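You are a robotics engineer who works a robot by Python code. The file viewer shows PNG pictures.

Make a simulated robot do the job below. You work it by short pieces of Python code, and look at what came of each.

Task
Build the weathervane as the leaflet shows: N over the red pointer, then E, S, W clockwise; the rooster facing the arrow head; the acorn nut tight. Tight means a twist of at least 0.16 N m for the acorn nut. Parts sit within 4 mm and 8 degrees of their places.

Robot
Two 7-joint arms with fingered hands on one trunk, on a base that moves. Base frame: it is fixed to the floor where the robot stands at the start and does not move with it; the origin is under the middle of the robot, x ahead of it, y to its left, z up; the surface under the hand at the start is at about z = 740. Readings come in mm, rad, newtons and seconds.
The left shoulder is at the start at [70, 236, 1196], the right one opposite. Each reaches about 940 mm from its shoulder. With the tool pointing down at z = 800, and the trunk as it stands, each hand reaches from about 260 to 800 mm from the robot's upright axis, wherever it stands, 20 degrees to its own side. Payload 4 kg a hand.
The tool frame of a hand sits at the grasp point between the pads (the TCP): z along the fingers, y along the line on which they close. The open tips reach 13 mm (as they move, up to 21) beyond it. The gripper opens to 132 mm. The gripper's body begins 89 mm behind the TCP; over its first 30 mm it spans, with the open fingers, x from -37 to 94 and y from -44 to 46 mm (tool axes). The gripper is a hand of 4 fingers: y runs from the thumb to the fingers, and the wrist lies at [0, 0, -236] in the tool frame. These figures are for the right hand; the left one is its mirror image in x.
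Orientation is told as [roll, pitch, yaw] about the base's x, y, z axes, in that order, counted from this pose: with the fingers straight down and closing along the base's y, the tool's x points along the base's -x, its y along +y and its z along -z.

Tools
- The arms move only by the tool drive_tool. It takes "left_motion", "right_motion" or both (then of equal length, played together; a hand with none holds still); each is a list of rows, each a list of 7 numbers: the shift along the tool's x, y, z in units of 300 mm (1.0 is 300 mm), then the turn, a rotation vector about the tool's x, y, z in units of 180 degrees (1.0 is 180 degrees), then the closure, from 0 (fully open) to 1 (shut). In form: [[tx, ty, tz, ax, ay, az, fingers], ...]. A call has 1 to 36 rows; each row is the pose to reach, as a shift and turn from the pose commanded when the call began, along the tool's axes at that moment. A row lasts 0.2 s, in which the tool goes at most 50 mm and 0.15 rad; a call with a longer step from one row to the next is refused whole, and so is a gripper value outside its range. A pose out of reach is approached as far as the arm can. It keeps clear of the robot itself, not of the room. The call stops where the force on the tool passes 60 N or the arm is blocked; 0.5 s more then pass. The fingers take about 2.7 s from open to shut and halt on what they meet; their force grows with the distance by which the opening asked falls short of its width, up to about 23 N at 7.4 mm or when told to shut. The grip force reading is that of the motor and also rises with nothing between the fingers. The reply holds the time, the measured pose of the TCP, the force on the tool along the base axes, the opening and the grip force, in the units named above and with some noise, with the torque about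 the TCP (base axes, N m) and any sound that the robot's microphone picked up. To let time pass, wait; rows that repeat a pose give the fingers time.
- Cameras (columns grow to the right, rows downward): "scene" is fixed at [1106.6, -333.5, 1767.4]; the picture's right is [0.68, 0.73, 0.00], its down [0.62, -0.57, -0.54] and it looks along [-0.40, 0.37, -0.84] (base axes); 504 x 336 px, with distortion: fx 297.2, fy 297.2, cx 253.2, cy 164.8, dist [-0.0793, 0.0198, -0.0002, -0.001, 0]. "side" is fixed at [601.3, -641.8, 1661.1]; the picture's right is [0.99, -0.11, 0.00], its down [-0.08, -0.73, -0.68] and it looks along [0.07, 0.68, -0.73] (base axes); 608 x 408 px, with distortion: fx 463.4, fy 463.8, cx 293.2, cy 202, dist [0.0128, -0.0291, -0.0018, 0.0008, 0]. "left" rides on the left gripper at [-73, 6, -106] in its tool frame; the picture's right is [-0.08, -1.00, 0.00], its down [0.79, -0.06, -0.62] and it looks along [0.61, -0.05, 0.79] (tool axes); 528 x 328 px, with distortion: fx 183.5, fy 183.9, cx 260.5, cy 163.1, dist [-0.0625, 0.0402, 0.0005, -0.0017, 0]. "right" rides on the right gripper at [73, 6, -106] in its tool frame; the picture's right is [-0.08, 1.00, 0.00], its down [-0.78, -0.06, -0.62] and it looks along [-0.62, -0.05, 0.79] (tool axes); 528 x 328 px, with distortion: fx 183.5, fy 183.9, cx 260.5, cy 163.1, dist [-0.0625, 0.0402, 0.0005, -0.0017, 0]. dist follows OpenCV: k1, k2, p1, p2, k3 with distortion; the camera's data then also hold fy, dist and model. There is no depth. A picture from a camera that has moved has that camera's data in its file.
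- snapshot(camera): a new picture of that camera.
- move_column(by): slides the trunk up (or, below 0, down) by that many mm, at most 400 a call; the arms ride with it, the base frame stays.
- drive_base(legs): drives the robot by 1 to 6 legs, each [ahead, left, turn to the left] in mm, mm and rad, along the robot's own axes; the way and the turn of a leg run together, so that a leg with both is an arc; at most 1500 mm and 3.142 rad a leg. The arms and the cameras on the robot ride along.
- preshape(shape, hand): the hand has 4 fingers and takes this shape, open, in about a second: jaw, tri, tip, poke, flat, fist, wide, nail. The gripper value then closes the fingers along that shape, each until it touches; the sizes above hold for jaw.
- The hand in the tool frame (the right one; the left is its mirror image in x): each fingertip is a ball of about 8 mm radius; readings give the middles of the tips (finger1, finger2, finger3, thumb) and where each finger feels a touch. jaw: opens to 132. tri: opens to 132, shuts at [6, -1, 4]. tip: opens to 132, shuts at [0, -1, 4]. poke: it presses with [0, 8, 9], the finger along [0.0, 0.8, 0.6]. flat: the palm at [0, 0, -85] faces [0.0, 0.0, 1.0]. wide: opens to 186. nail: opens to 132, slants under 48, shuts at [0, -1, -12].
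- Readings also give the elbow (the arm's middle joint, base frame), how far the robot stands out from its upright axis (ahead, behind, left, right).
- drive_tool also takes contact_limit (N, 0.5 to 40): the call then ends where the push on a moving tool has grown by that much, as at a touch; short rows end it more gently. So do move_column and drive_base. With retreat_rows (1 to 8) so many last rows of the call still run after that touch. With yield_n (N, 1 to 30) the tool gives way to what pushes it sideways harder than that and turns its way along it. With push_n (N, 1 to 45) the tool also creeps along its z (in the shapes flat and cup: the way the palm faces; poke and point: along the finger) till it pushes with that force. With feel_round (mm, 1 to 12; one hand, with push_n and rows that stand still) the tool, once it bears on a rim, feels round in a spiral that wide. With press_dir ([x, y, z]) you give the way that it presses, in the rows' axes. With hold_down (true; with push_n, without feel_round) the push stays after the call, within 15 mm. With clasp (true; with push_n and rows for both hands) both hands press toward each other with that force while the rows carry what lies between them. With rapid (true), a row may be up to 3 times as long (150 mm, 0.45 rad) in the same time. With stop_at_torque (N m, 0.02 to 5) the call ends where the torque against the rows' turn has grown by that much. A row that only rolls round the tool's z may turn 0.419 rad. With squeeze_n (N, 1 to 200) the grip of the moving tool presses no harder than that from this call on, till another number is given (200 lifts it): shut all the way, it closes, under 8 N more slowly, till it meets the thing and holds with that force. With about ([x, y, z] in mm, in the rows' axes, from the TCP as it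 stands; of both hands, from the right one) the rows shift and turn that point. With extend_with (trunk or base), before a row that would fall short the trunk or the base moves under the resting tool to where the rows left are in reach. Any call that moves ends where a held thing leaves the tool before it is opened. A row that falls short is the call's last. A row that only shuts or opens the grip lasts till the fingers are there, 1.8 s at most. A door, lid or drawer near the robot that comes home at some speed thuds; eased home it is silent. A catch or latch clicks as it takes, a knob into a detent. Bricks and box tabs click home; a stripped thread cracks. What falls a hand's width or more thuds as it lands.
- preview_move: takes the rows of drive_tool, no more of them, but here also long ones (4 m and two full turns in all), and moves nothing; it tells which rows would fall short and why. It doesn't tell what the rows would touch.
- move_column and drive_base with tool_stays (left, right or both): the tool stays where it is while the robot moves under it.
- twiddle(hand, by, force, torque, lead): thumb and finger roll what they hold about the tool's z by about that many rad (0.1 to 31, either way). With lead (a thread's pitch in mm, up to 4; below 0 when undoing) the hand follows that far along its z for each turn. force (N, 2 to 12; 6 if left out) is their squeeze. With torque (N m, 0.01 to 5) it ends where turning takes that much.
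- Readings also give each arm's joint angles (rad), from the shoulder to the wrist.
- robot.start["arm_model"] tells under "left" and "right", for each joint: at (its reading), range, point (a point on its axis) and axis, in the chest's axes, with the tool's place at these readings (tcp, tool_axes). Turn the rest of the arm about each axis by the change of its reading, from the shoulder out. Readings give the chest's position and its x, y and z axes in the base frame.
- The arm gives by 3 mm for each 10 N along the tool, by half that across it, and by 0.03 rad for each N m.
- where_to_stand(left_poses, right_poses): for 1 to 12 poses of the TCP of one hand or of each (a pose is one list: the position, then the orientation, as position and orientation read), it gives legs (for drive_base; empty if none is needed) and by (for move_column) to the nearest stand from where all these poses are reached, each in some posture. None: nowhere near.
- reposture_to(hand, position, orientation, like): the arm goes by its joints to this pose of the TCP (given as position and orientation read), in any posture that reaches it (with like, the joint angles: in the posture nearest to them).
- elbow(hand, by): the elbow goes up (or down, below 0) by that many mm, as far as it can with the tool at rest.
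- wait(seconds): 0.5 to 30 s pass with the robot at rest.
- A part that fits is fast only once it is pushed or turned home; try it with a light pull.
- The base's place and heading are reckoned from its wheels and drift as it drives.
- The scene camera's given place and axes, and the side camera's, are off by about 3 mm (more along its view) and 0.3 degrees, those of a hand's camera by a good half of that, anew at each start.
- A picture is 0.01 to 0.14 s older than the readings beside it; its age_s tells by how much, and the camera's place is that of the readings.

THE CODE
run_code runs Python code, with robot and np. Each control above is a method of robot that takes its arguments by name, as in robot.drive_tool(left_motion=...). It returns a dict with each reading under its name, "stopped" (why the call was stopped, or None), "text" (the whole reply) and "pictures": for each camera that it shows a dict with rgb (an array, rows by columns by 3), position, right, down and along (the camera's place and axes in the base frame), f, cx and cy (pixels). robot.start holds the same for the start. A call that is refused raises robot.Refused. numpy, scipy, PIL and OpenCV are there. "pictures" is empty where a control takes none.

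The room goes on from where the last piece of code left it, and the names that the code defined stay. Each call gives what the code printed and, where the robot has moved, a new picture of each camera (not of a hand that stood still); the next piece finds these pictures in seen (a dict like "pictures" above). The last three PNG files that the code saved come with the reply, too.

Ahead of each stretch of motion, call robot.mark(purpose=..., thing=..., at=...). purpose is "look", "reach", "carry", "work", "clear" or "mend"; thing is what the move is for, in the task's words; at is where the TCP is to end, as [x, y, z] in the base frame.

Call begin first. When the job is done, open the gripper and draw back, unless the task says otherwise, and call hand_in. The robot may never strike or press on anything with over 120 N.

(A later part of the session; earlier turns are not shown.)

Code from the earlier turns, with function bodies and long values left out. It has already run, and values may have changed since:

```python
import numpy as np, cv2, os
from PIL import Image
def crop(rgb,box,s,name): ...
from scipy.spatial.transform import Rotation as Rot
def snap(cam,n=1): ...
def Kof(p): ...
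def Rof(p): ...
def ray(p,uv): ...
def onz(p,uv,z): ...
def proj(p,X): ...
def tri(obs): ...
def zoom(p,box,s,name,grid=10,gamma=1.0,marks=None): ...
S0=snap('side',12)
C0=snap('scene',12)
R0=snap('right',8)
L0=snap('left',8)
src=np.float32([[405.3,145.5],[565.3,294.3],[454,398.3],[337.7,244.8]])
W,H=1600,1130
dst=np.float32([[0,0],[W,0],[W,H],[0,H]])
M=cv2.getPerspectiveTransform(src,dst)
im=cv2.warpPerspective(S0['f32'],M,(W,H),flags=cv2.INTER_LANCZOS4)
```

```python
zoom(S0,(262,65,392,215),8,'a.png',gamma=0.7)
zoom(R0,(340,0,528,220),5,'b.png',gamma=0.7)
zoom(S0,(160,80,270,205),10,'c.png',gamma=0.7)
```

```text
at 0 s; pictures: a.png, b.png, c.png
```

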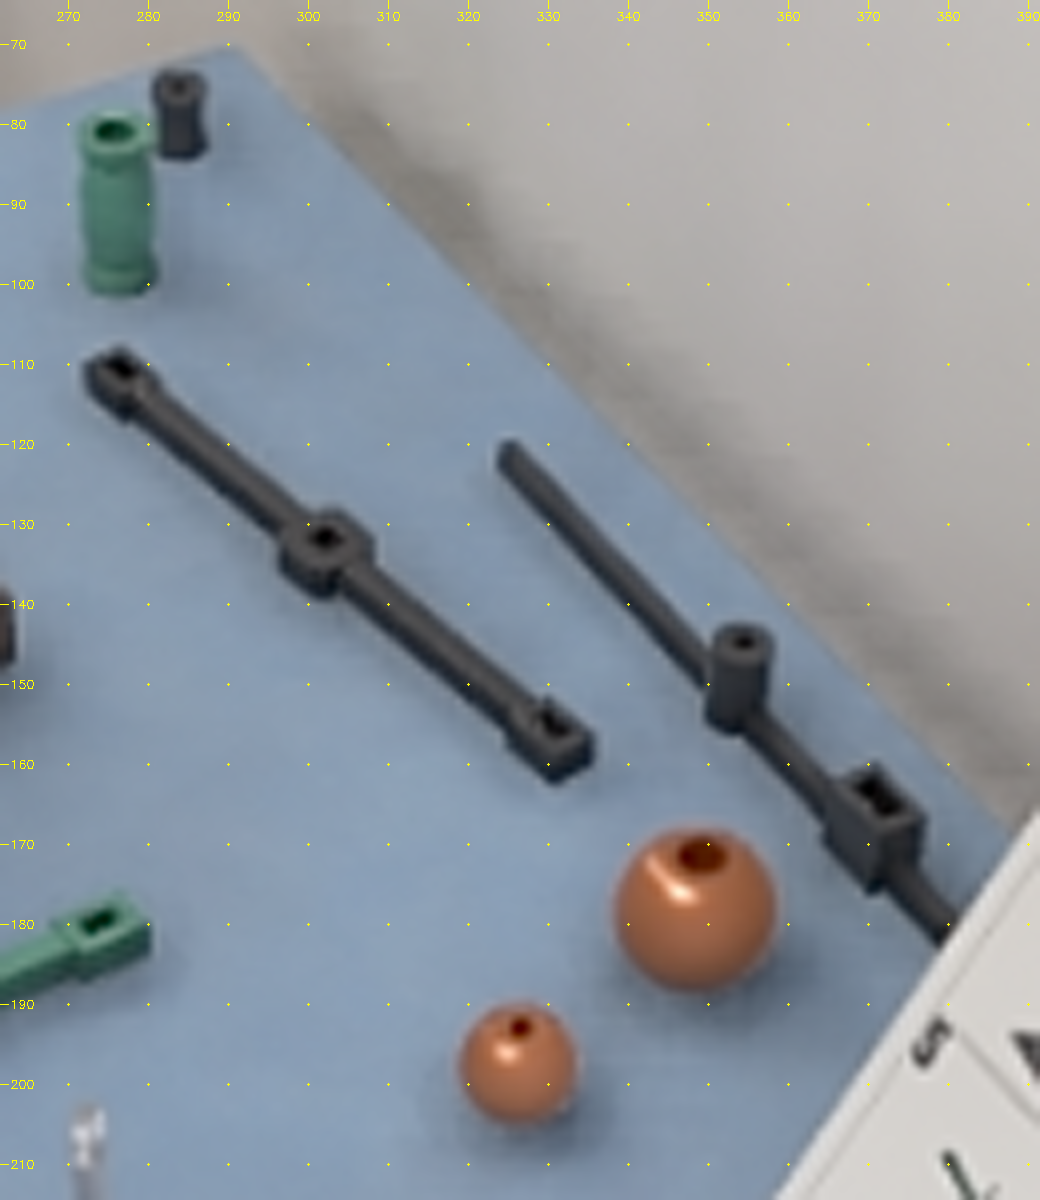

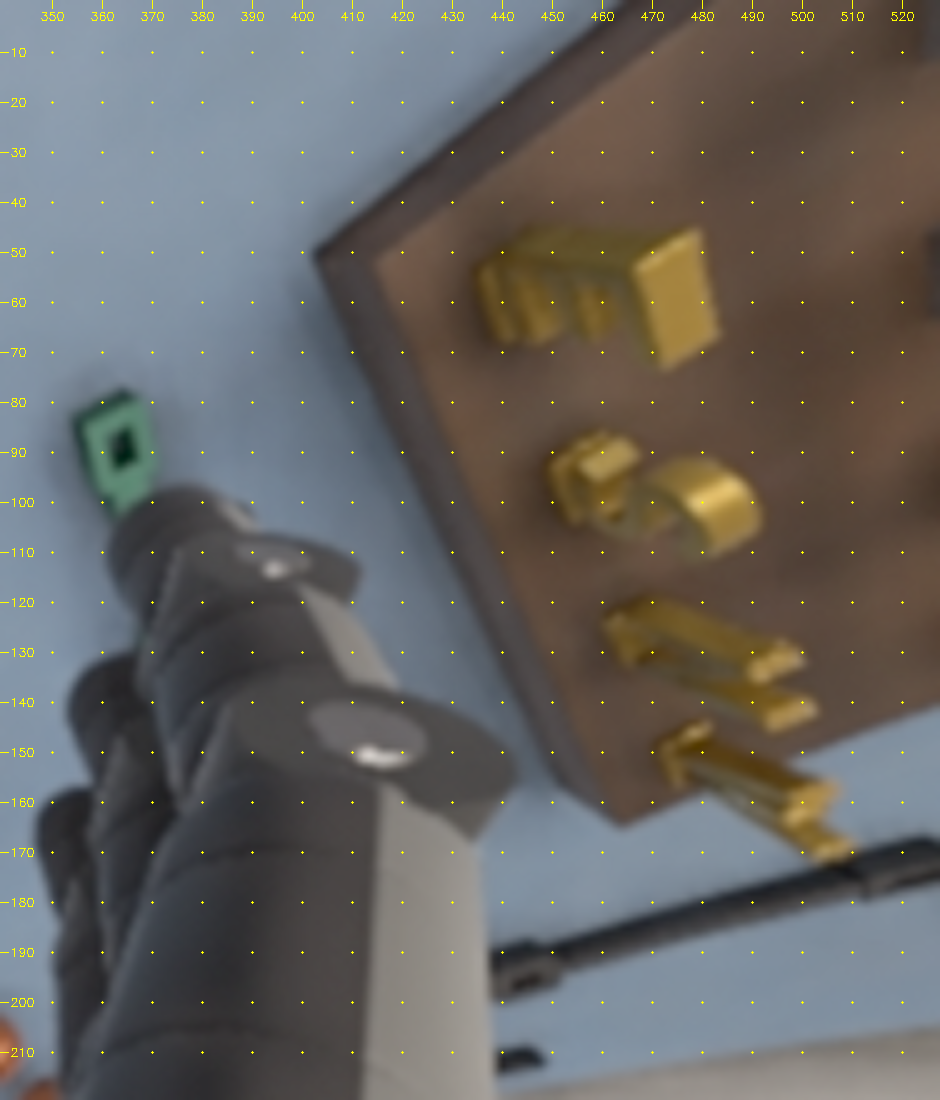

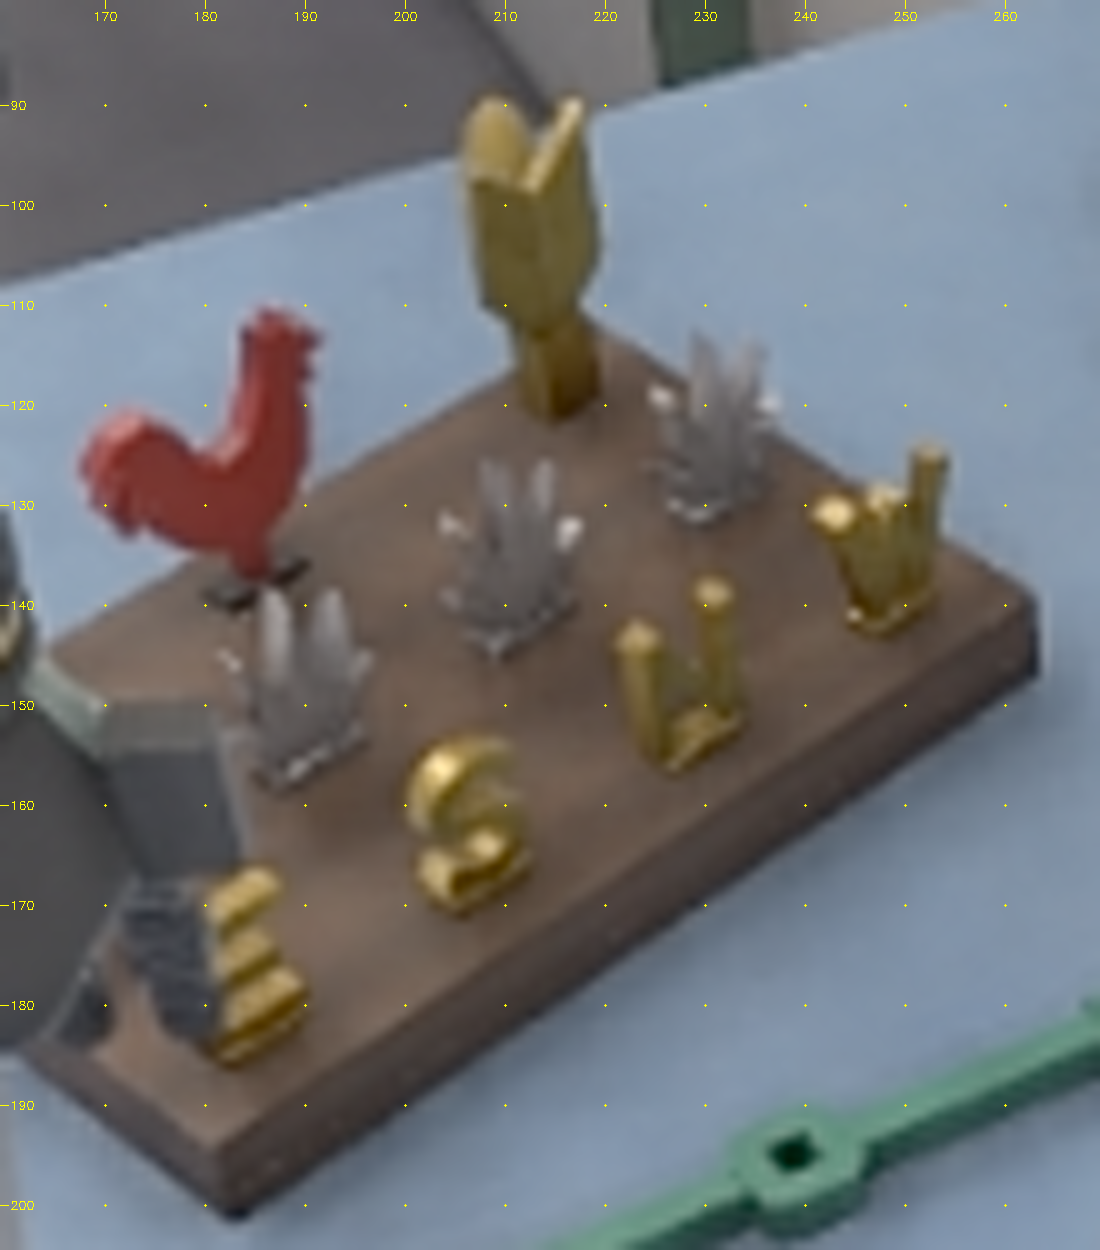

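```python
def dark(p,uv,r=5,frac=0.5,ry=None):
    g=(p['f32'] if 'f32' in p else p['rgb'].astype(np.float32)).mean(2); u,v=uv
    ry=ry or r
    for it in range(3):
        x0,y0=int(round(u))-r,int(round(v))-ry
        w=g[y0:y0+2*ry+1,x0:x0+2*r+1]
        lo=w[ry-1:ry+2,r-1:r+2].min(); hi=np.median(np.r_[w[0],w[-1],w[:,0],w[:,-1]])
        m=np.clip(lo+(hi-lo)*0.75-w,0,None)
        n,lab=cv2.connectedComponents((m>0).astype(np.uint8))
        iy,ix=np.unravel_index(np.argmin(w[ry-1:ry+2,r-1:r+2]),(3,3))
        m=m*(lab==lab[ry-1+iy,r-1+ix])
        yy,xx=np.mgrid[0:2*ry+1,0:2*r+1]
        u,v=x0+(m*xx).sum()/m.sum(),y0+(m*yy).sum()/m.sum()
    return (u,v)
O={}
O['slotN']=[(S0,dark(S0,(255.1,297.1),7)),(C0,dark(C0,(203.3,184.7),4)),(R0,dark(R0,(220,160),6))]
O['slotE']=[(S0,dark(S0,(268,270.7),5)),(C0,dark(C0,(222,180.3),4)),(R0,dark(R0,(252,169.9),6))]
O['slotS']=[(S0,dark(S0,(298,280.7),7)),(C0,dark(C0,(226.1,196.6),4)),(R0,dark(R0,(241,191),6))]
O['slotW']=[(S0,dark(S0,(286,307.6),7)),(C0,dark(C0,(207,201.4),4)),(R0,dark(R0,(212,182.4),6))]
O['pl1']=[(S0,(221.8,276.2)),(C0,(208.3,164.3)),(R0,(253.4,119.4))]
O['pl2']=[(S0,(299.2,247.8)),(C0,(250.6,185.2)),(R0,(283.6,185.7))]
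O['pl3']=[(S0,(336.3,313.5)),(C0,(223.2,226.8)),(R0,(218.6,204.2))]
O['pl4']=[(S0,(252,349.3)),(C0,(179.3,202.6)),(R0,(173.6,151.2))]
O['tip']=[(S0,(272.5,204.3)),(C0,(204.5,146.5))]
O['shoulder']=[(S0,(274.9,249.0)),(C0,(209.5,170.4)),(R0,(220.6,235.6))]
O['g1']=[(S0,dark(S0,(201.5,211),4,ry=3)),(C0,(236.7,129.7)),(R0,dark(R0,(364.2,89),4,ry=6)),(L0,dark(L0,(394.5,36),4,ry=7))]
O['gc']=[(S0,dark(S0,(238.8,194.8),3)),(C0,dark(C0,(260.3,137),2))]
O['g2']=[(S0,dark(S0,(273.8,179.6),3,ry=2)),(C0,(284.6,144.4))]
O['b1']=[(S0,(276.5,110.4)),(C0,(336.8,111.6))]
O['bc']=[(S0,(302,131.7)),(C0,(332.8,133.5))]
O['b2']=[(S0,(330.6,154.7)),(C0,(328.4,157.8)),(R0,(444.5,195))]
O['gsl']=[(S0,(275.7,80.8)),(C0,(352.3,94.7))]
O['bsl']=[(S0,(283.8,75.3)),(C0,(367.2,95.8))]
O['bigtop']=[(S0,(349.3,171.5)),(C0,(318.3,174.1))]
O['bigc']=[(S0,(348.4,178.1)),(C0,(317.2,177.2))]
O['smtop']=[(S0,(326.5,192.9)),(C0,(294.5,173.6))]
O['smc']=[(S0,(326.2,197.4)),(C0,(293.9,175.8)),(R0,(336.5,208.8))]
O['hub']=[(S0,(354.4,144.7)),(C0,(345.5,164.3))]
O['rsock']=[(S0,(371,163.6)),(C0,(339,182))]
O['shend1']=[(S0,(325,120.8)),(C0,(354.5,138.2))]
O['shend2']=[(C0,(329.8,206.5)),(R0,(328,237.8))]
O['washer']=[(C0,(311.2,206)),(R0,(315.2,231.5))]
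O['rack1']=[(S0,(181.5,194.5)),(C0,(237.7,114.6)),(R0,(414.3,52.7)),(L0,(357.3,69.3))]
O['rack2']=[(S0,(263.2,139.5)),(C0,(305.8,119.6)),(R0,(464,165))]
O['rack3']=[(C0,(243.2,84.6)),(L0,(272,124.5))]
O['rack1b']=[(S0,(183,201.5)),(C0,(237.8,119)),(R0,(402.3,51))]
O['headtip']=[(C0,(249.4,74)),(L0,(272.3,128.5))]
O['nuttop']=[(S0,(208.8,90)),(C0,(315.5,74.3))]
O['tailR']=[(S0,(216.8,89.8)),(C0,(306,76.8))]
O['tailL']=[(S0,(207,96)),(C0,(297.7,76.3))]
O['comb']=[(S0,(186.5,110.7)),(C0,(280.2,76.2)),(L0,(210,46))]
O['Etop']=[(S0,(183.8,168.8)),(C0,(245.4,103.4)),(R0,(474.5,59.3)),(L0,(347.6,66.5))]
O['Stop']=[(S0,(206,154.5)),(C0,(263.6,104.6)),(R0,(484,100)),(L0,(327,13))]
O['N1']=[(S0,(223.3,142.8)),(C0,(278.7,105.8)),(R0,(494.5,132))]
O['N2']=[(S0,(230.8,138.6)),(C0,(284.9,106.4)),(R0,(497.5,142.3))]
O['W1']=[(S0,(243,130.6)),(C0,(296.1,107.4)),(R0,(502,159.5))]
O['W2']=[(S0,(252.5,125)),(C0,(304.4,108.2)),(R0,(506,169.5))]
for k,o in O.items():
    X,e=tri(o); print(k,X.round(1),[list(a) for a in e].__repr__().replace('np.float64',''))
```

```text
slotN [ 574.9 -100.   769.7] [[(-1.03), (1.99)], [(0.38), (-0.4)], [(0.77), (1.38)]]
slotE [608.6 -34.2 768.8] [[(-0.92), (2.12)], [(0.63), (-0.53)], [(0.36), (1.26)]]
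slotS [673.9 -68.6 770.1] [[(-0.82), (2.01)], [(0.53), (-0.42)], [(0.44), (1.11)]]
slotW [ 640.5 -133.6  769.6] [[(-0.83), (2.2)], [(0.42), (-0.49)], [(0.69), (1.21)]]
pl1 [498.6 -19.8 742.7] [[(-1.4), (2.28)], [(0.44), (-0.51)], [(0.95), (2.03)]]
pl2 [689.6  41.2 744.4] [[(-0.93), (2.26)], [(0.54), (-0.42)], [(0.65), (1.31)]]
pl3 [ 749.3 -147.1  745.7] [[(-0.9), (2.39)], [(0.73), (-0.54)], [(0.32), (1.08)]]
pl4 [ 560.4 -209.1  744.6] [[(-1.33), (2.56)], [(0.35), (-0.59)], [(1.23), (1.67)]]
tip [ 626.6  -86.2 1055.3] [[(0.3), (0.43)], [(0.03), (-0.29)]]
shoulder [625.3 -85.4 918.3] [[(-0.56), (1.96)], [(0.61), (-0.46)], [(0.23), (1.27)]]
g1 [448.1 182.3 754. ] [[(-1.31), (1.74)], [(0.89), (-0.7)], [(-0.72), (1.66)], [(0.37), (-0.08)]]
gc [552.8 220.5 767. ] [[(0.56), (0.8)], [(0.05), (-0.59)]]
g2 [650.2 268.2 766.5] [[(0.53), (0.76)], [(0.05), (-0.59)]]
b1 [684.5 575.  771.7] [[(0.58), (0.92)], [(0.06), (-0.74)]]
bc [752.3 461.7 770.4] [[(0.53), (0.8)], [(0.06), (-0.66)]]
b2 [799.2 446.5 706.3] [[(-12.9), (-3.96)], [(7.33), (-7.84)], [(-33.25), (0.56)]]
gsl [690.5 660.9 825.1] [[(0.51), (0.85)], [(0.06), (-0.69)]]
bsl [725.3 749.3 787.2] [[(0.61), (1.03)], [(0.08), (-0.85)]]
bigtop [851.6 238.9 804.3] [[(0.51), (0.68)], [(0.06), (-0.58)]]
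bigc [851.4 239.7 779.3] [[(0.45), (0.6)], [(0.05), (-0.5)]]
smtop [782.2 184.  786. ] [[(0.6), (0.8)], [(0.07), (-0.66)]]
smc [780.5 191.3 757.9] [[(-0.75), (1.7)], [(0.76), (-0.54)], [(-0.06), (0.83)]]
hub [891.9 361.4 790.3] [[(0.56), (0.78)], [(0.07), (-0.68)]]
rsock [923.4 282.2 785.5] [[(0.63), (0.83)], [(0.08), (-0.74)]]
shend1 [831.2 514.4 765.5] [[(0.39), (0.59)], [(0.04), (-0.5)]]
shend2 [960.  197.9 742.9] [[(0.21), (-0.28)], [(-0.41), (-0.14)]]
washer [910.7 146.4 745.2] [[(0.19), (-0.22)], [(-0.35), (-0.11)]]
rack1 [395.  234.6 769.3] [[(-1.92), (1.45)], [(0.75), (-0.66)], [(-1.87), (2.99)], [(0.24), (-0.49)]]
rack2 [625.2 435.1 773.1] [[(-1.9), (0.91)], [(1.01), (-0.54)], [(-2.74), (1.31)]]
rack3 [264.7 380.6 764.5] [[(0.23), (0.16)], [(0.16), (0.58)]]
rack1b [395.6 233.2 742.8] [[(-1.46), (1.63)], [(0.73), (-0.87)], [(-1.93), (3.02)]]
headtip [299.6 388.7 848.5] [[(-0.09), (-0.06)], [(-0.08), (-0.27)]]
nuttop [473.4 665.3 802.4] [[(0.68), (1.1)], [(0.05), (-0.84)]]
tailR [509.5 536.5 885.2] [[(0.83), (1.34)], [(0.06), (-1.02)]]
tailL [480.5 514.4 881.5] [[(0.74), (1.19)], [(0.04), (-0.89)]]
comb [416.8 480.4 860.4] [[(-0.28), (0.99)], [(1.51), (-0.74)], [(3.65), (2.19)]]
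Etop [404.9 276.3 819.3] [[(-2.98), (2.39)], [(1.22), (-0.79)], [(-3.17), (5.31)], [(0.6), (-0.53)]]
Stop [463.7 329.5 817. ] [[(-2.17), (2.31)], [(1.05), (-0.44)], [(-2.08), (5.41)], [(-0.84), (2.57)]]
N1 [513.6 371.4 821. ] [[(-1.37), (1.66)], [(0.84), (-0.89)], [(-2.95), (2.16)]]
N2 [534.4 388.9 820.8] [[(-1.47), (1.4)], [(0.87), (-0.85)], [(-3.56), (1.91)]]
W1 [571.3 419.8 821.8] [[(-0.98), (1.33)], [(0.74), (-0.93)], [(-3.06), (1.24)]]
W2 [598.6 444.8 820. ] [[(-1.38), (1.34)], [(0.9), (-0.91)], [(-3.61), (1.35)]]
at 0 s; pictures: none, as the robot has not moved
```

```python
from scipy.optimize import least_squares
from scipy.sparse import lil_matrix
S0['cam']='side';C0['cam']='scene';R0['cam']='right';L0['cam']='left'
O['b2']=O['b2'][:2]; O['b1'].append((R0,(444.5,195))) if False else None
O['comb']=O['comb'][:2]; O['Stop']=O['Stop'][:2]
O['lfTL']=[(S0,(405.3,145.5)),(C0,(317,182.6))]
O['lfBL']=[(S0,(337.7,244.8)),(C0,(267.3,201.6)),(R0,(283.5,208.3))]
O['lfBR']=[(S0,(454,398.3)),(C0,(214.3,310.3))]
O['lfTR']=[(S0,(565.3,294.3)),(C0,(259.5,327))]
O['tabFL']=[(S0,(290.8,70.2)),(C0,(380,95.5))]
CAL={c:np.zeros(6) for c in ['side','scene','left','right']}
SIG={'side':[3,3,4.5,.0052,.0052,.0052],'scene':[3,3,4.5,.0052,.0052,.0052],'left':[1.7,1.7,2.5,.003,.003,.003],'right':[1.7,1.7,2.5,.003,.003,.003]}
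def corr(p,c=None,e=None):
    c=CAL[p['cam']] if c is None else c
    if e is None: e=p.get('e',None)
    R=Rof(p); U,_,Vt=np.linalg.svd(R); R=U@Vt
    q=dict(p); cc=c if e is None else c+e
    q['position']=np.array(p['position'],float)+R.T@cc[:3]
    Rn=Rot.from_rotvec(cc[3:]).as_matrix().T@R
    q['right'],q['down'],q['along']=Rn
    return q
def bundle(O,zfix={},sig={},verbose=True,extra=None):
    keys=[k for k in O if len(O[k])>=2 or k in zfix]
    cams=list(CAL)
    pl=[]
    for k in keys:
        for p,uv in O[k]:
            if not any(p is q for q in pl): pl.append(p)
    hp=[p for p in pl if p['cam'] in('left','right')]
    X0=[tri([(corr(p),uv) for p,uv in O[k]])[0] if len(O[k])>1 else onz(corr(O[k][0][0]),O[k][0][1],zfix[k][0]) for k in keys]
    x0=np.r_[np.concatenate([CAL[c] for c in cams]),np.zeros(6*len(hp)),np.ravel(X0)]
    n0=24+6*len(hp)
    idx=[[(i,uv) for i,k in enumerate(keys) for q,uv in O[k] if q is p] for p in pl]
    def res(x):
        r=[]; P=x[n0:].reshape(-1,3)
        for i,c in enumerate(cams): r.append(x[6*i:6*i+6]/SIG[c])
        r.append((x[24:n0].reshape(-1,6)/np.array([.4,.4,.4,.0015,.0015,.0015])).ravel())
        for p,ii in zip(pl,idx):
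            i=cams.index(p['cam']); j=[a for a,q in enumerate(hp) if q is p]
            q=corr(p,x[6*i:6*i+6],x[24+6*j[0]:30+6*j[0]] if j else np.zeros(6))
            s=np.array([sig.get(keys[a],0.4) for a,_ in ii])[:,None]
            r.append(((proj(q,P[[a for a,_ in ii]])-np.array([b for _,b in ii]))/s).ravel())
        for k,(z,s) in zfix.items():
            if k in keys: r.append([(P[keys.index(k),2]-z)/s])
        if extra: r.append(extra({k:P[i] for i,k in enumerate(keys)}))
        return np.concatenate(r)
    s=least_squares(res,x0,loss='soft_l1',f_scale=1.5,x_scale='jac',max_nfev=40)
    for i,c in enumerate(cams): CAL[c]=s.x[6*i:6*i+6]
    for j,p in enumerate(hp): p['e']=s.x[24+6*j:30+6*j]
    P={k:s.x[n0+3*i:n0+3*i+3] for i,k in enumerate(keys)}
    if verbose:
        for c in cams: print(c,CAL[c][:3].round(1),np.degrees(CAL[c][3:]).round(2))
        for k in keys:
            if verbose is True or k in verbose: print(k,P[k].round(1),np.round([np.linalg.norm(proj(corr(p),P[k])[0]-uv) for p,uv in O[k]],1))
    return P
sig={k:0.15 for k in ['slotN','slotE','slotS','slotW']}
for k in ['Etop','Stop','N1','N2','W1','W2','comb','tailL','tailR','nuttop','headtip','rack3','shend1','shend2']: sig[k]=0.8
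def ex(P):
    zs=np.array([P[k][2] for k in ['slotN','slotE','slotS','slotW']]); zp=np.array([P[k][2] for k in ['pl1','pl2','pl3','pl4']])
    zg=np.array([P[k][2] for k in ['g1','gc','g2','b1','bc','b2']])
    return np.r_[(zs-zs.mean())/.2,(zp-zp.mean())/.3,(zg-zg.mean())/1.,(P['tip']-P['shoulder'])[:2]/.5,(P['shoulder']-sum(P[k] for k in ['slotN','slotE','slotS','slotW'])/4)[:2]/.4,(P['rack1b'][2]-P['tabFL'][2])/1.,(P['rack1'][2]-P['rack2'][2])/.5]
P=bundle(O,{'rack1b':(740,3)},sig,extra=ex)
for nm,uv in [('NL',(256.5,57.7)),('NR',(95.5,287)),('FL',(380,95.5)),('Fr',(304,335))]: print(nm,onz(corr(C0),uv,740).round())
```

```text
side [-0.9  0.7 -1.3] [-0.19 -0.21  0.03]
scene [-0.   0.1 -2.8] [0.19 0.08 0.07]
left [0.6 0.7 0.4] [-0.05  0.03  0.05]
right [ 1.2 -0.1  3.8] [-0.06  0.02 -0.03]
slotN [572.4 -99.  768.7] [0.1 0.1 0.1]
slotE [605.7 -33.3 768.6] [0.  0.2 0.1]
slotS [671.2 -67.4 768.7] [0.1 0.  0.1]
slotW [ 637.7 -132.4  768.6] [0.1 0.1 0. ]
pl1 [496.  -19.5 743.5] [0.3 0.2 0.4]
pl2 [686.7  41.9 743.5] [0.5 0.2 0.6]
pl3 [ 747.  -145.6  743.6] [0.3 0.5 0. ]
pl4 [ 558.1 -207.9  743.5] [0.2 0.1 0.2]
tip [ 621.8  -83.1 1049.1] [0.2 0.5]
shoulder [621.8 -83.1 916.5] [0.2 0.3 0.2]
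g1 [446.5 181.8 754.8] [0.3 0.2 0.1 0.1]
gc [545.  230.  754.5] [0.1 0.1]
g2 [643.8 277.9 754.4] [0.2 0.2]
b1 [677.7 594.8 754.6] [0.1 0.1]
bc [746.9 477.8 754.5] [0.1 0.1]
b2 [816.9 362.3 754.7] [0.1 0.1]
gsl [683.9 683.  808.2] [0. 0.]
bsl [719.  774.8 768.6] [0.1 0.2]
bigtop [848.2 249.9 790.1] [0. 0.]
bigc [847.9 250.7 764.5] [0.  0.1]
smtop [777.7 193.7 772.4] [0.1 0.1]
smc [777.6 191.9 756.8] [0.2 0.2 0.2]
hub [889.  375.8 774.3] [0.1 0.1]
rsock [921.  294.8 770. ] [0.2 0.3]
shend1 [827.3 532.9 747.6] [0.1 0.2]
shend2 [959.5 200.  743. ] [0.1 0.1]
washer [910.  148.4 745.4] [0.1 0.1]
rack1 [393.3 233.8 770.2] [0.5 0.2 0.  0.2]
rack2 [623.5 438.5 770.3] [0.9 0.6 0.4]
rack3 [269.1 380.9 774.4] [0.4 0.2]
rack1b [393.6 234.1 741.6] [0.2 0.2 0.2]
headtip [302.8 388.6 858. ] [0.2 0.1]
nuttop [462.5 687.3 786.3] [0.1 0.2]
tailR [499.9 554.3 872.2] [0.3 0.4]
tailL [470.7 531.6 868.6] [0.2 0.3]
comb [411.4 480.1 859.1] [0.1 0.1]
Etop [402.3 275.6 818.3] [2.1 0.4 0.9 0.3]
Stop [464.7 324.8 823.8] [0.1 0.2]
N1 [511.5 371.9 819.6] [0.3 0.1 0.1]
N2 [532.2 389.9 819.4] [0.2 0.1 0. ]
W1 [569.  419.8 821. ] [0.3 0.2 0.1]
W2 [596.3 446.3 818.7] [0.3 0.1 0.1]
lfTL [ 922.1   95.5 1005.8] [0.1 0.1]
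lfBL [782.7  41.7 742.2] [0.5 0.1 0.5]
lfBR [ 942.8 -349.3  741.2] [0.2 0.4]
lfTR [1083.2 -291.2 1000.7] [0.1 0.2]
tabFL [751.4 851.9 741.4] [0.4 0.4]
NL [128. 601. 740.]
NR [ 620. -600.  740.]
FL [751. 856. 740.]
Fr [1185. -192.  740.]
at 0 s; pictures: none, as the robot has not moved
```

```python
AM=robot.start['arm_model']
ST=dict(robot.start)
R_DOWN=np.array([[-1,0,0],[0,1,0],[0,0,-1.]])
def rpy2R(o): return Rot.from_euler('xyz',o).as_matrix()@R_DOWN
def R2rpy(R): return Rot.from_matrix(R@R_DOWN.T).as_euler('xyz')
def rv(a,t):
    a=np.array(a,float); a=a/np.linalg.norm(a); K=np.array([[0,-a[2],a[1]],[a[2],0,-a[0]],[-a[1],a[0],0]])
    return np.eye(3)+np.sin(t)*K+(1-np.cos(t))*K@K
def chest(st=None):
    st=st or ST
    return np.array(st['chest position'],float),np.array(st['chest axes'],float).T
def fk(h,q,ch=None):
    m=AM[h]; cp,cR=ch or chest()
    R=cR.copy(); t=cp.copy(); pts=[]; axs=[]
    for i in range(7):
        p=np.array(m['point'][i]); a=np.array(m['axis'][i])
        pts.append(R@p+t); axs.append(R@a)
        Ri=rv(a,q[i]-m['at'][i]); t=t+R@(p-Ri@p); R=R@Ri
    return R@np.array(m['tcp'])+t, R@np.array(m['tool_axes']).T, np.array(pts), np.array(axs)
for h in ['left','right']:
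    p,R,pts,axs=fk(h,ST[h+'_joint angles']); print(h,p.round(1),R2rpy(R).round(3)); print(pts.round())
    p,R,pts,axs=fk(h,np.zeros(7)); print('zero',p.round(1),R.round(2)); print(pts.round()); print(axs.round(2))
zoom(C0,(20,0,300,150),5,'a.png',gamma=0.7,grid=20,marks=np.r_[proj(corr(C0),fk('right',ST['right_joint angles'])[2]),proj(corr(C0),fk('left',ST['left_joint angles'])[2])])
zoom(S0,(0,0,220,260),5,'b.png',gamma=0.6,grid=20,marks=np.r_[proj(corr(S0),fk('right',ST['right_joint angles'])[2]),proj(corr(S0),fk('left',ST['left_joint angles'])[2])])
zoom(L0,(0,0,528,328),3,'c.png',gamma=0.6,grid=0)
```

```text
left [ 374.2  413.7 1035.6] [ 0.001 -0.003  0.   ]
[[  71.  162. 1195.]
 [  71.  235. 1195.]
 [  71.  321. 1254.]
 [ 104.  519. 1396.]
 [ 345.  384. 1339.]
 [ 374.  413. 1272.]
 [ 374.  414. 1217.]]
zero [ 70.6 235.5 252.7] [[ 0.  1.  0.]
 [ 1. -0.  0.]
 [ 0.  0. -1.]]
[[  71.  162. 1195.]
 [  71.  235. 1195.]
 [  71.  235. 1091.]
 [ 102.  235.  848.]
 [  71.  235.  567.]
 [  71.  235.  489.]
 [  71.  235.  434.]]
[[-0. -1.  0.]
 [ 1. -0.  0.]
 [ 0. -0.  1.]
 [-0. -1. -0.]
 [ 1. -0.  0.]
 [-0. -1. -0.]
 [-0. -0.  1.]]
right [ 4.092e+02 -7.000e-01  9.816e+02] [ 0.001 -0.002 -0.002]
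[[ 7.100e+01 -1.620e+02  1.195e+03]
 [ 7.100e+01 -2.360e+02  1.195e+03]
 [ 1.660e+02 -2.600e+02  1.230e+03]
 [ 3.950e+02 -2.860e+02  1.311e+03]
 [ 3.840e+02 -5.000e+00  1.292e+03]
 [ 4.090e+02 -1.000e+00  1.218e+03]
 [ 4.090e+02 -1.000e+00  1.163e+03]]
zero [  70.5 -235.5  252.5] [[ 0.  1. -0.]
 [ 1. -0. -0.]
 [-0. -0. -1.]]
[[  71. -162. 1195.]
 [  71. -236. 1195.]
 [  71. -236. 1091.]
 [ 102. -236.  848.]
 [  71. -236.  567.]
 [  70. -235.  489.]
 [  71. -236.  434.]]
[[-0. -1.  0.]
 [-1. -0.  0.]
 [-0. -0. -1.]
 [-0. -1.  0.]
 [-1.  0.  0.]
 [-0. -1.  0.]
 [-0. -0. -1.]]
at 0 s; pictures: a.png, b.png, c.png
```

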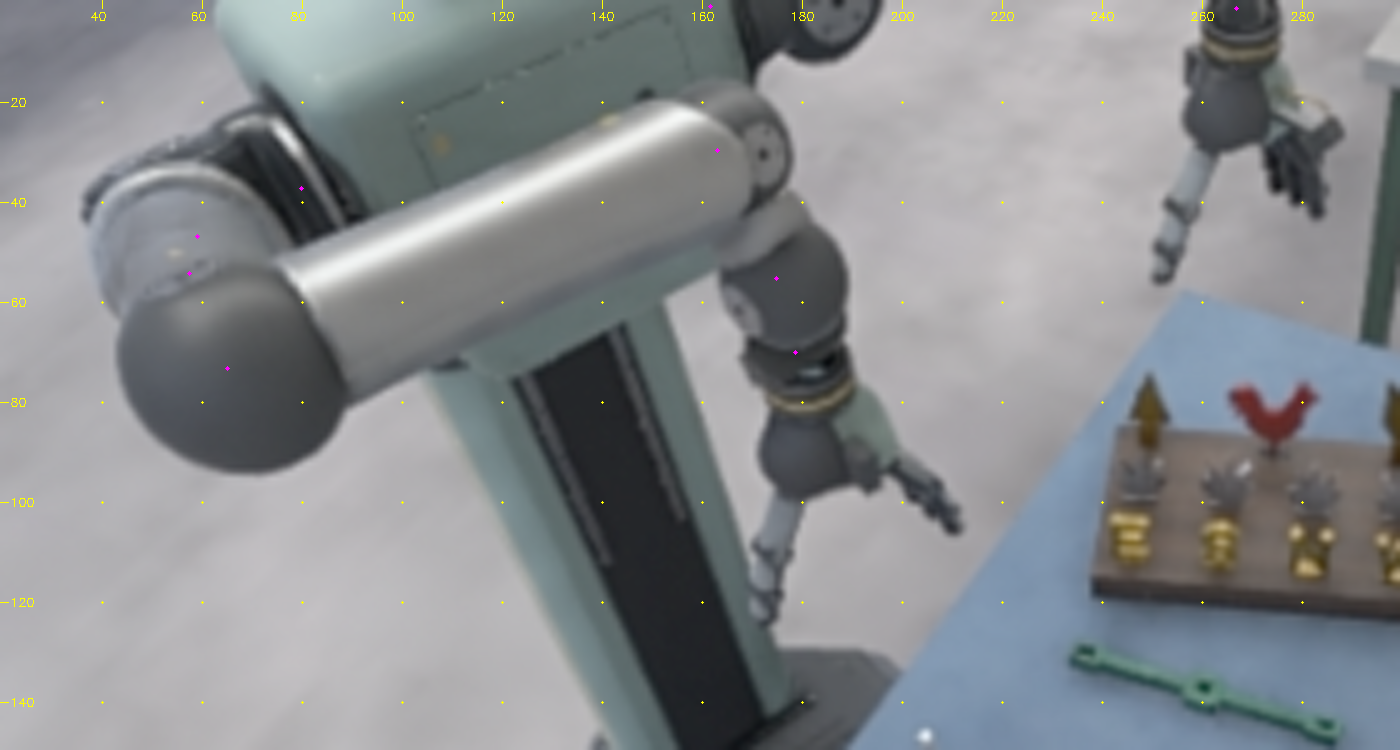

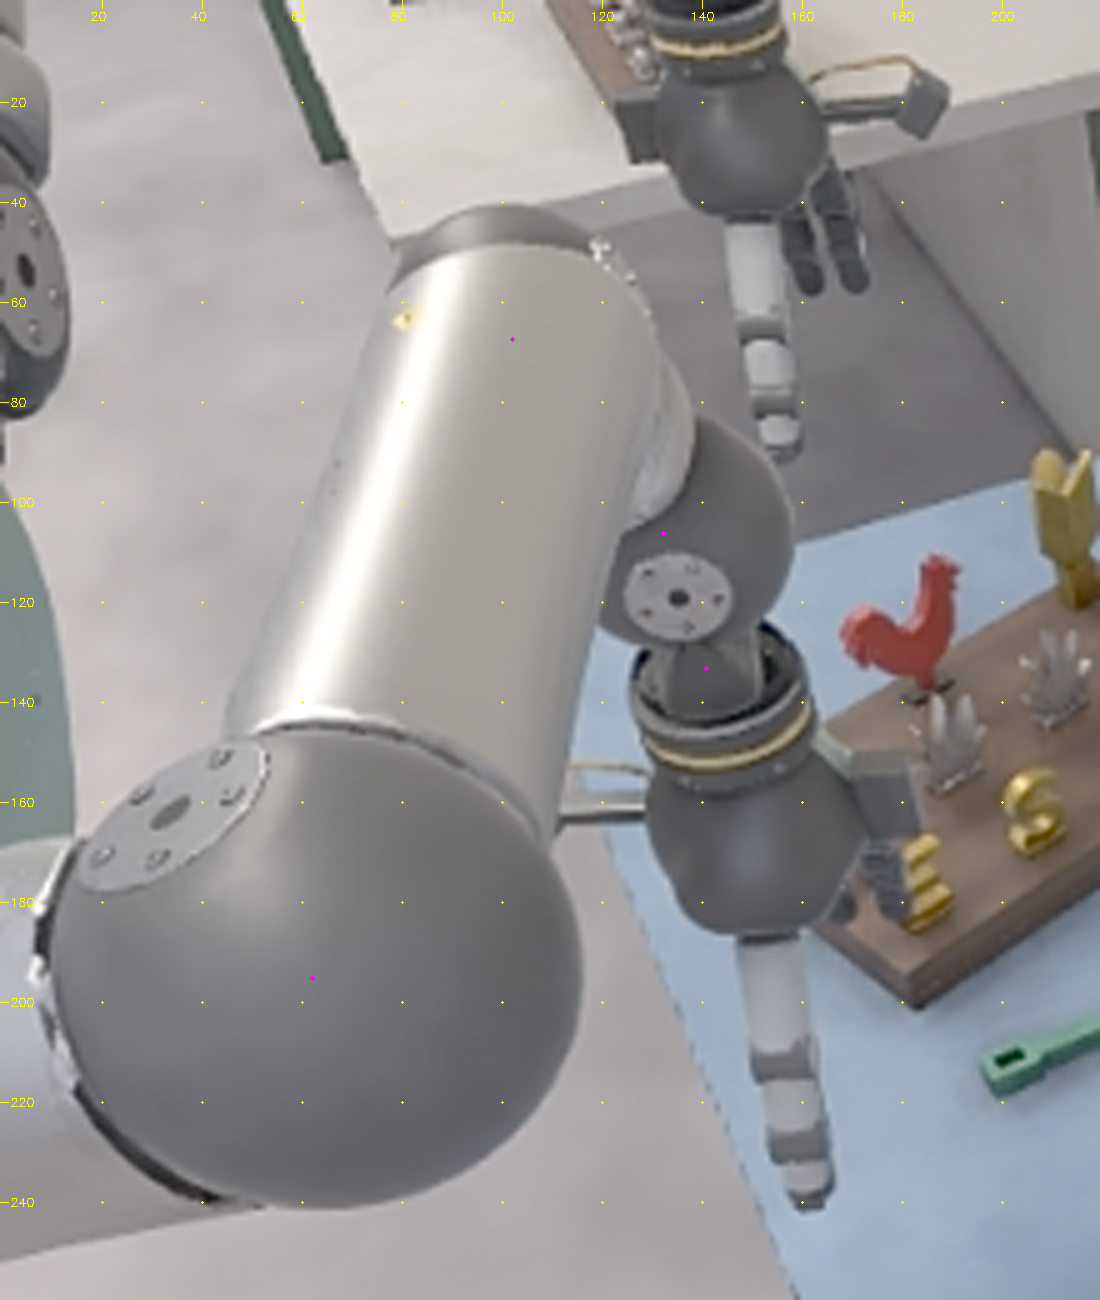

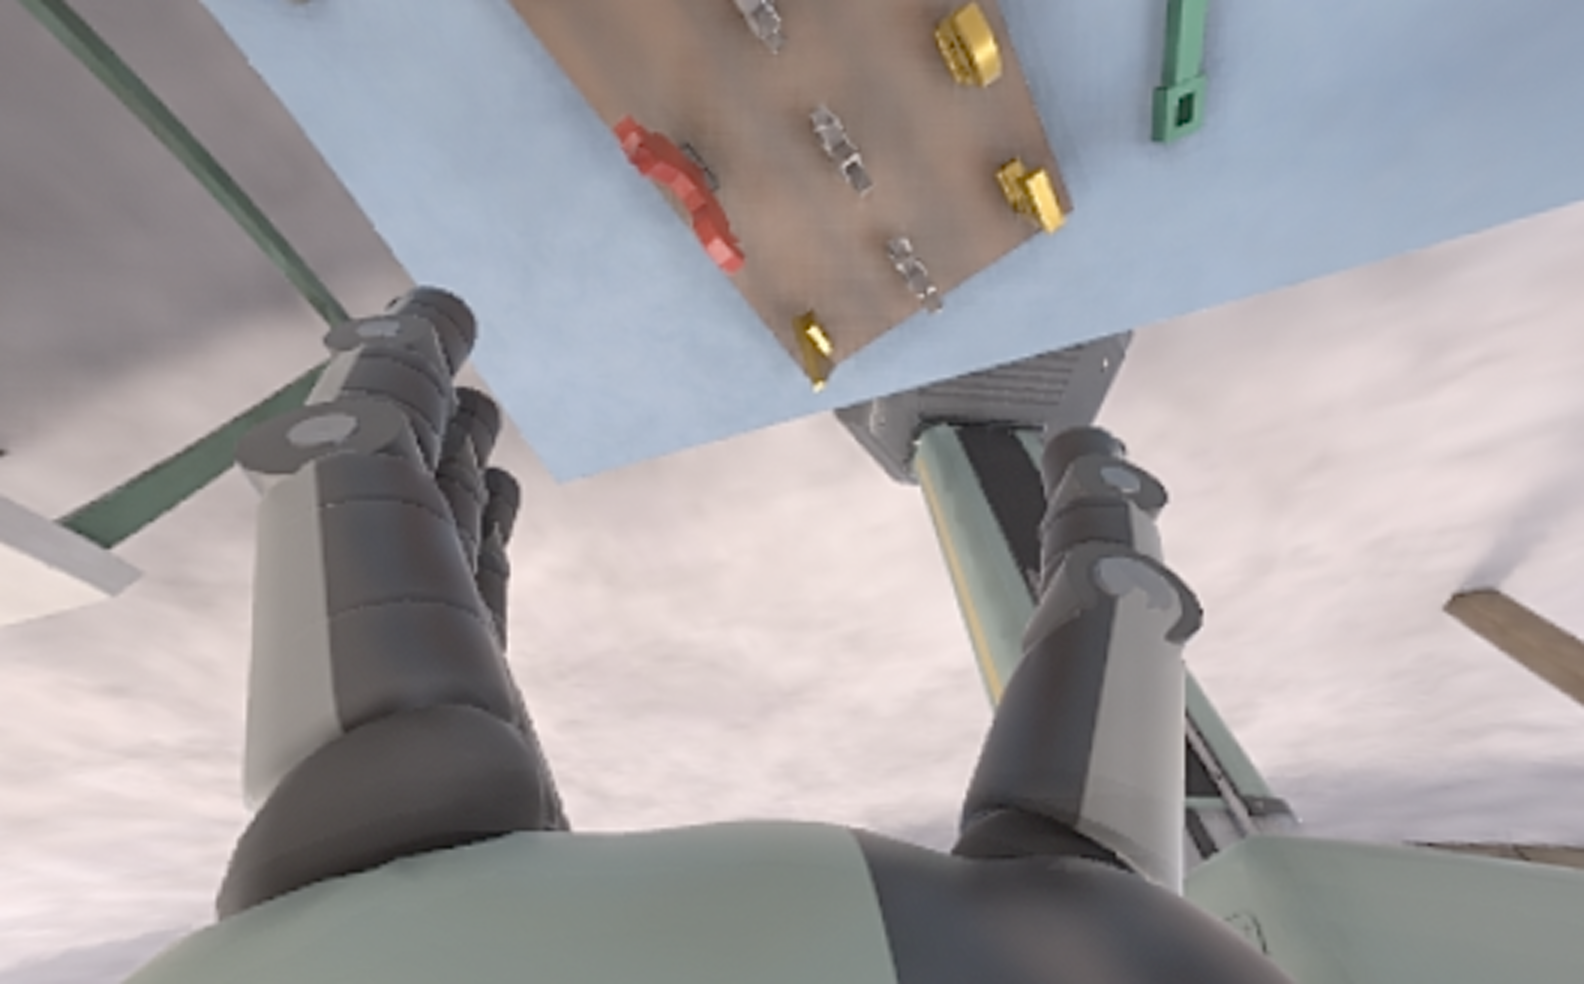

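```python
for i in range(4):
    r=robot.snapshot(camera='left'); p=r['pictures']['left']; print(p['position'],p['along'],p['right'])
print(r.keys(), r['text'])
def ortho(p,org,u,v,ur,vr,s,gamma=0.8):
    q=corr(p); org=np.array(org,float);u=np.array(u,float);v=np.array(v,float)
    a=np.arange(ur[0],ur[1],1/s); b=np.arange(vr[1],vr[0],-1/s)
    A,B=np.meshgrid(a,b); X=org+A[...,None]*u+B[...,None]*v
    uv=proj(q,X.reshape(-1,3)).reshape(A.shape+(2,)).astype(np.float32)
    src=p['f32'] if 'f32' in p else p['rgb'].astype(np.float32)
    im=cv2.remap(src,uv[...,0],uv[...,1],cv2.INTER_CUBIC)
    return (255*(np.clip(im,0,255)/255)**gamma).astype(np.uint8)
def ogrid(im,ur,vr,s,g=10,col=(255,255,0)):
    im=im.copy()
    for a in np.arange(np.ceil(ur[0]/g)*g,ur[1],g):
        X=int(round((a-ur[0])*s)); cv2.putText(im,'%d'%a,(X-8,12),0,0.35,col,1)
        for b in np.arange(np.ceil(vr[0]/g)*g,vr[1],g):
            Y=int(round((vr[1]-b)*s)); cv2.circle(im,(X,Y),1,col,-1)
    for b in np.arange(np.ceil(vr[0]/g)*g,vr[1],g):
        cv2.putText(im,'%d'%b,(0,int((vr[1]-b)*s)+4),0,0.35,col,1)
    return im
def dirv(a): return np.array([np.cos(np.radians(a)),np.sin(np.radians(a)),0])
Z=np.array([0,0,1.])
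RO=np.array([393.4,233.9,770.2]); RA=41.65; RU=dirv(RA); RV=dirv(RA+90)
ur=(-20,330);vr=(-20,230)
ims=[ogrid(ortho(p,RO,RU,RV,ur,vr,2.2),ur,vr,2.2,20) for p in (S0,C0,L0,R0)]
Image.fromarray(np.vstack([np.hstack(ims[:2]),np.hstack(ims[2:])])).save('a.png')
zoom(C0,(60,0,240,220),5,'b.png',gamma=0.7,grid=20,marks=proj(corr(C0),[[x,y,z] for x in (0,100) for y in (-100,100) for z in (300,740,900)]+[[288,y,150] for y in (-200,0,200)]))
```

```text
[ 448.5  420.7 1141.2] [-0.6144 -0.0463 -0.7876] [ 7.600e-02 -9.971e-01 -6.000e-04]
[ 448.5  420.7 1141.2] [-0.6144 -0.0463 -0.7876] [ 7.600e-02 -9.971e-01 -6.000e-04]
[ 448.5  420.7 1141.2] [-0.6144 -0.0463 -0.7876] [ 7.600e-02 -9.971e-01 -6.000e-04]
[ 448.5  420.7 1141.2] [-0.6144 -0.0463 -0.7876] [ 7.600e-02 -9.971e-01 -6.000e-04]
dict_keys(['stopped', 'text', 'taken', 'pictures']) taken
at 0 s; pictures: a.png, b.png
```

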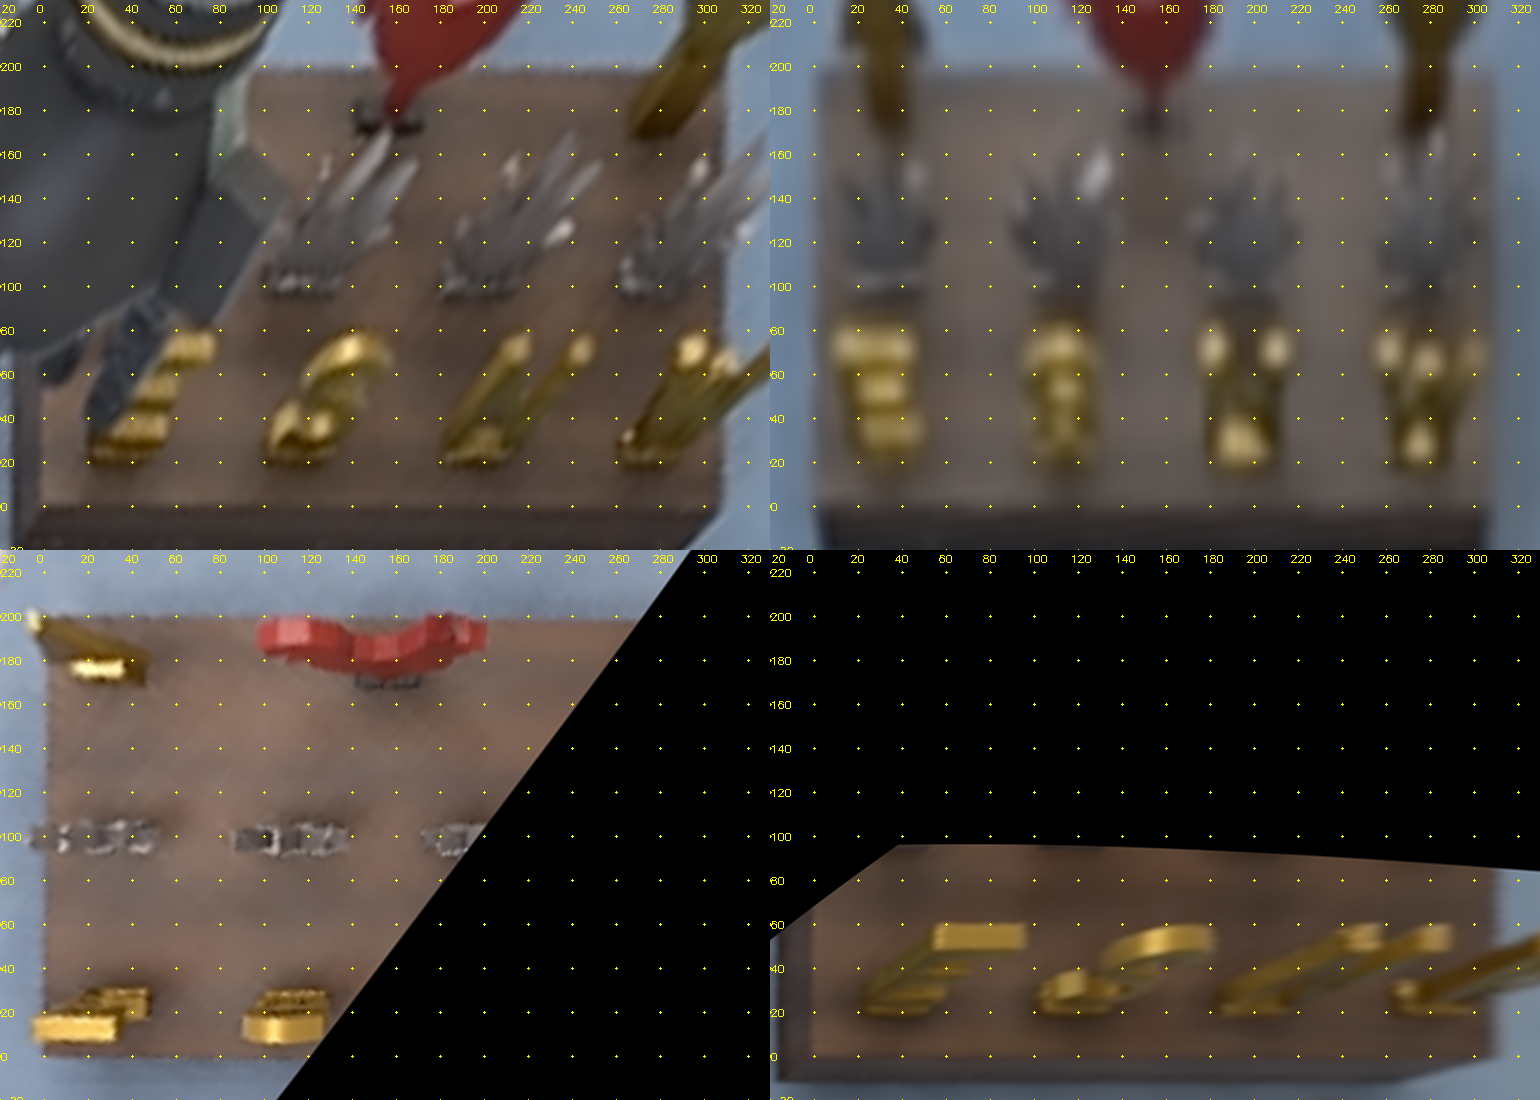

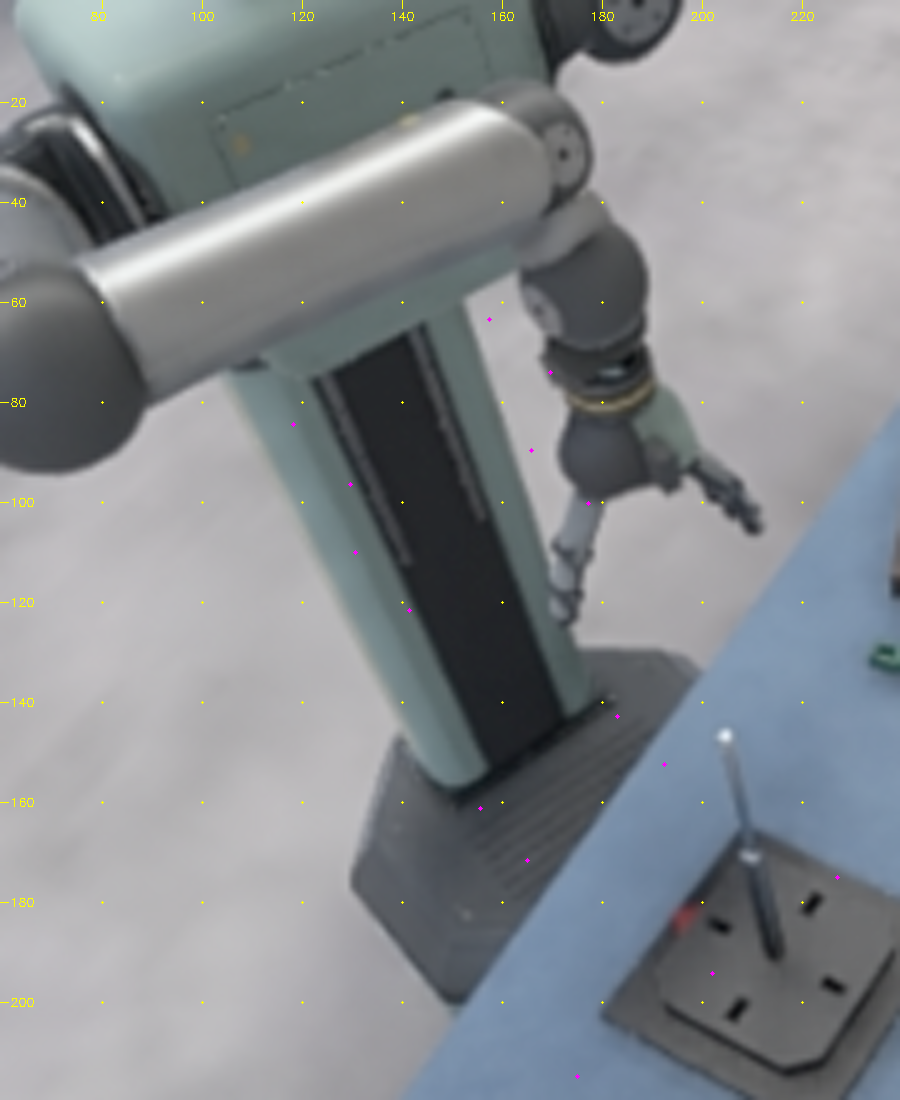

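```python
ur=(0,310);vr=(-10,110)
ims=[]
for v0,pp in [(20,(S0,C0)),(94,(S0,C0)),(168,(S0,C0))]:
    for p in pp:
        vr=(-10,65) if v0<150 else (-10,115)
        ims.append(ogrid(ortho(p,RO+RV*v0,RU,Z,ur,vr,4.5,0.65),ur,vr,4.5,10))
Image.fromarray(np.vstack(ims[:4])).save('a.png');Image.fromarray(np.vstack(ims[4:])).save('b.png')
# leaflet panels, sharpened
from scipy.ndimage import gaussian_filter
def rl(img,s,n=25):
    e=img.copy()
    for i in range(n):
        e=e*gaussian_filter(img/np.maximum(gaussian_filter(e,(s,s,0)),1),(s,s,0))
    return e
up=cv2.resize(S0['f32'][140:400,330:570],None,fx=4,fy=4,interpolation=cv2.INTER_LANCZOS4).clip(1,255)
up=rl(up,1.8,20)
src2=(src-np.float32([330,140])+.5)*4-.5
im=cv2.warpPerspective(up,cv2.getPerspectiveTransform(np.float32(src2),dst*2),(W*2,H*2),flags=cv2.INTER_CUBIC)
im=np.clip(im*1.2,0,255).astype(np.uint8)
Image.fromarray(np.vstack([im[900:1560,820:2380],im[1560:2220,820:2380]])).save('c.png')
```

```text
at 0 s; pictures: a.png, b.png, c.png
```

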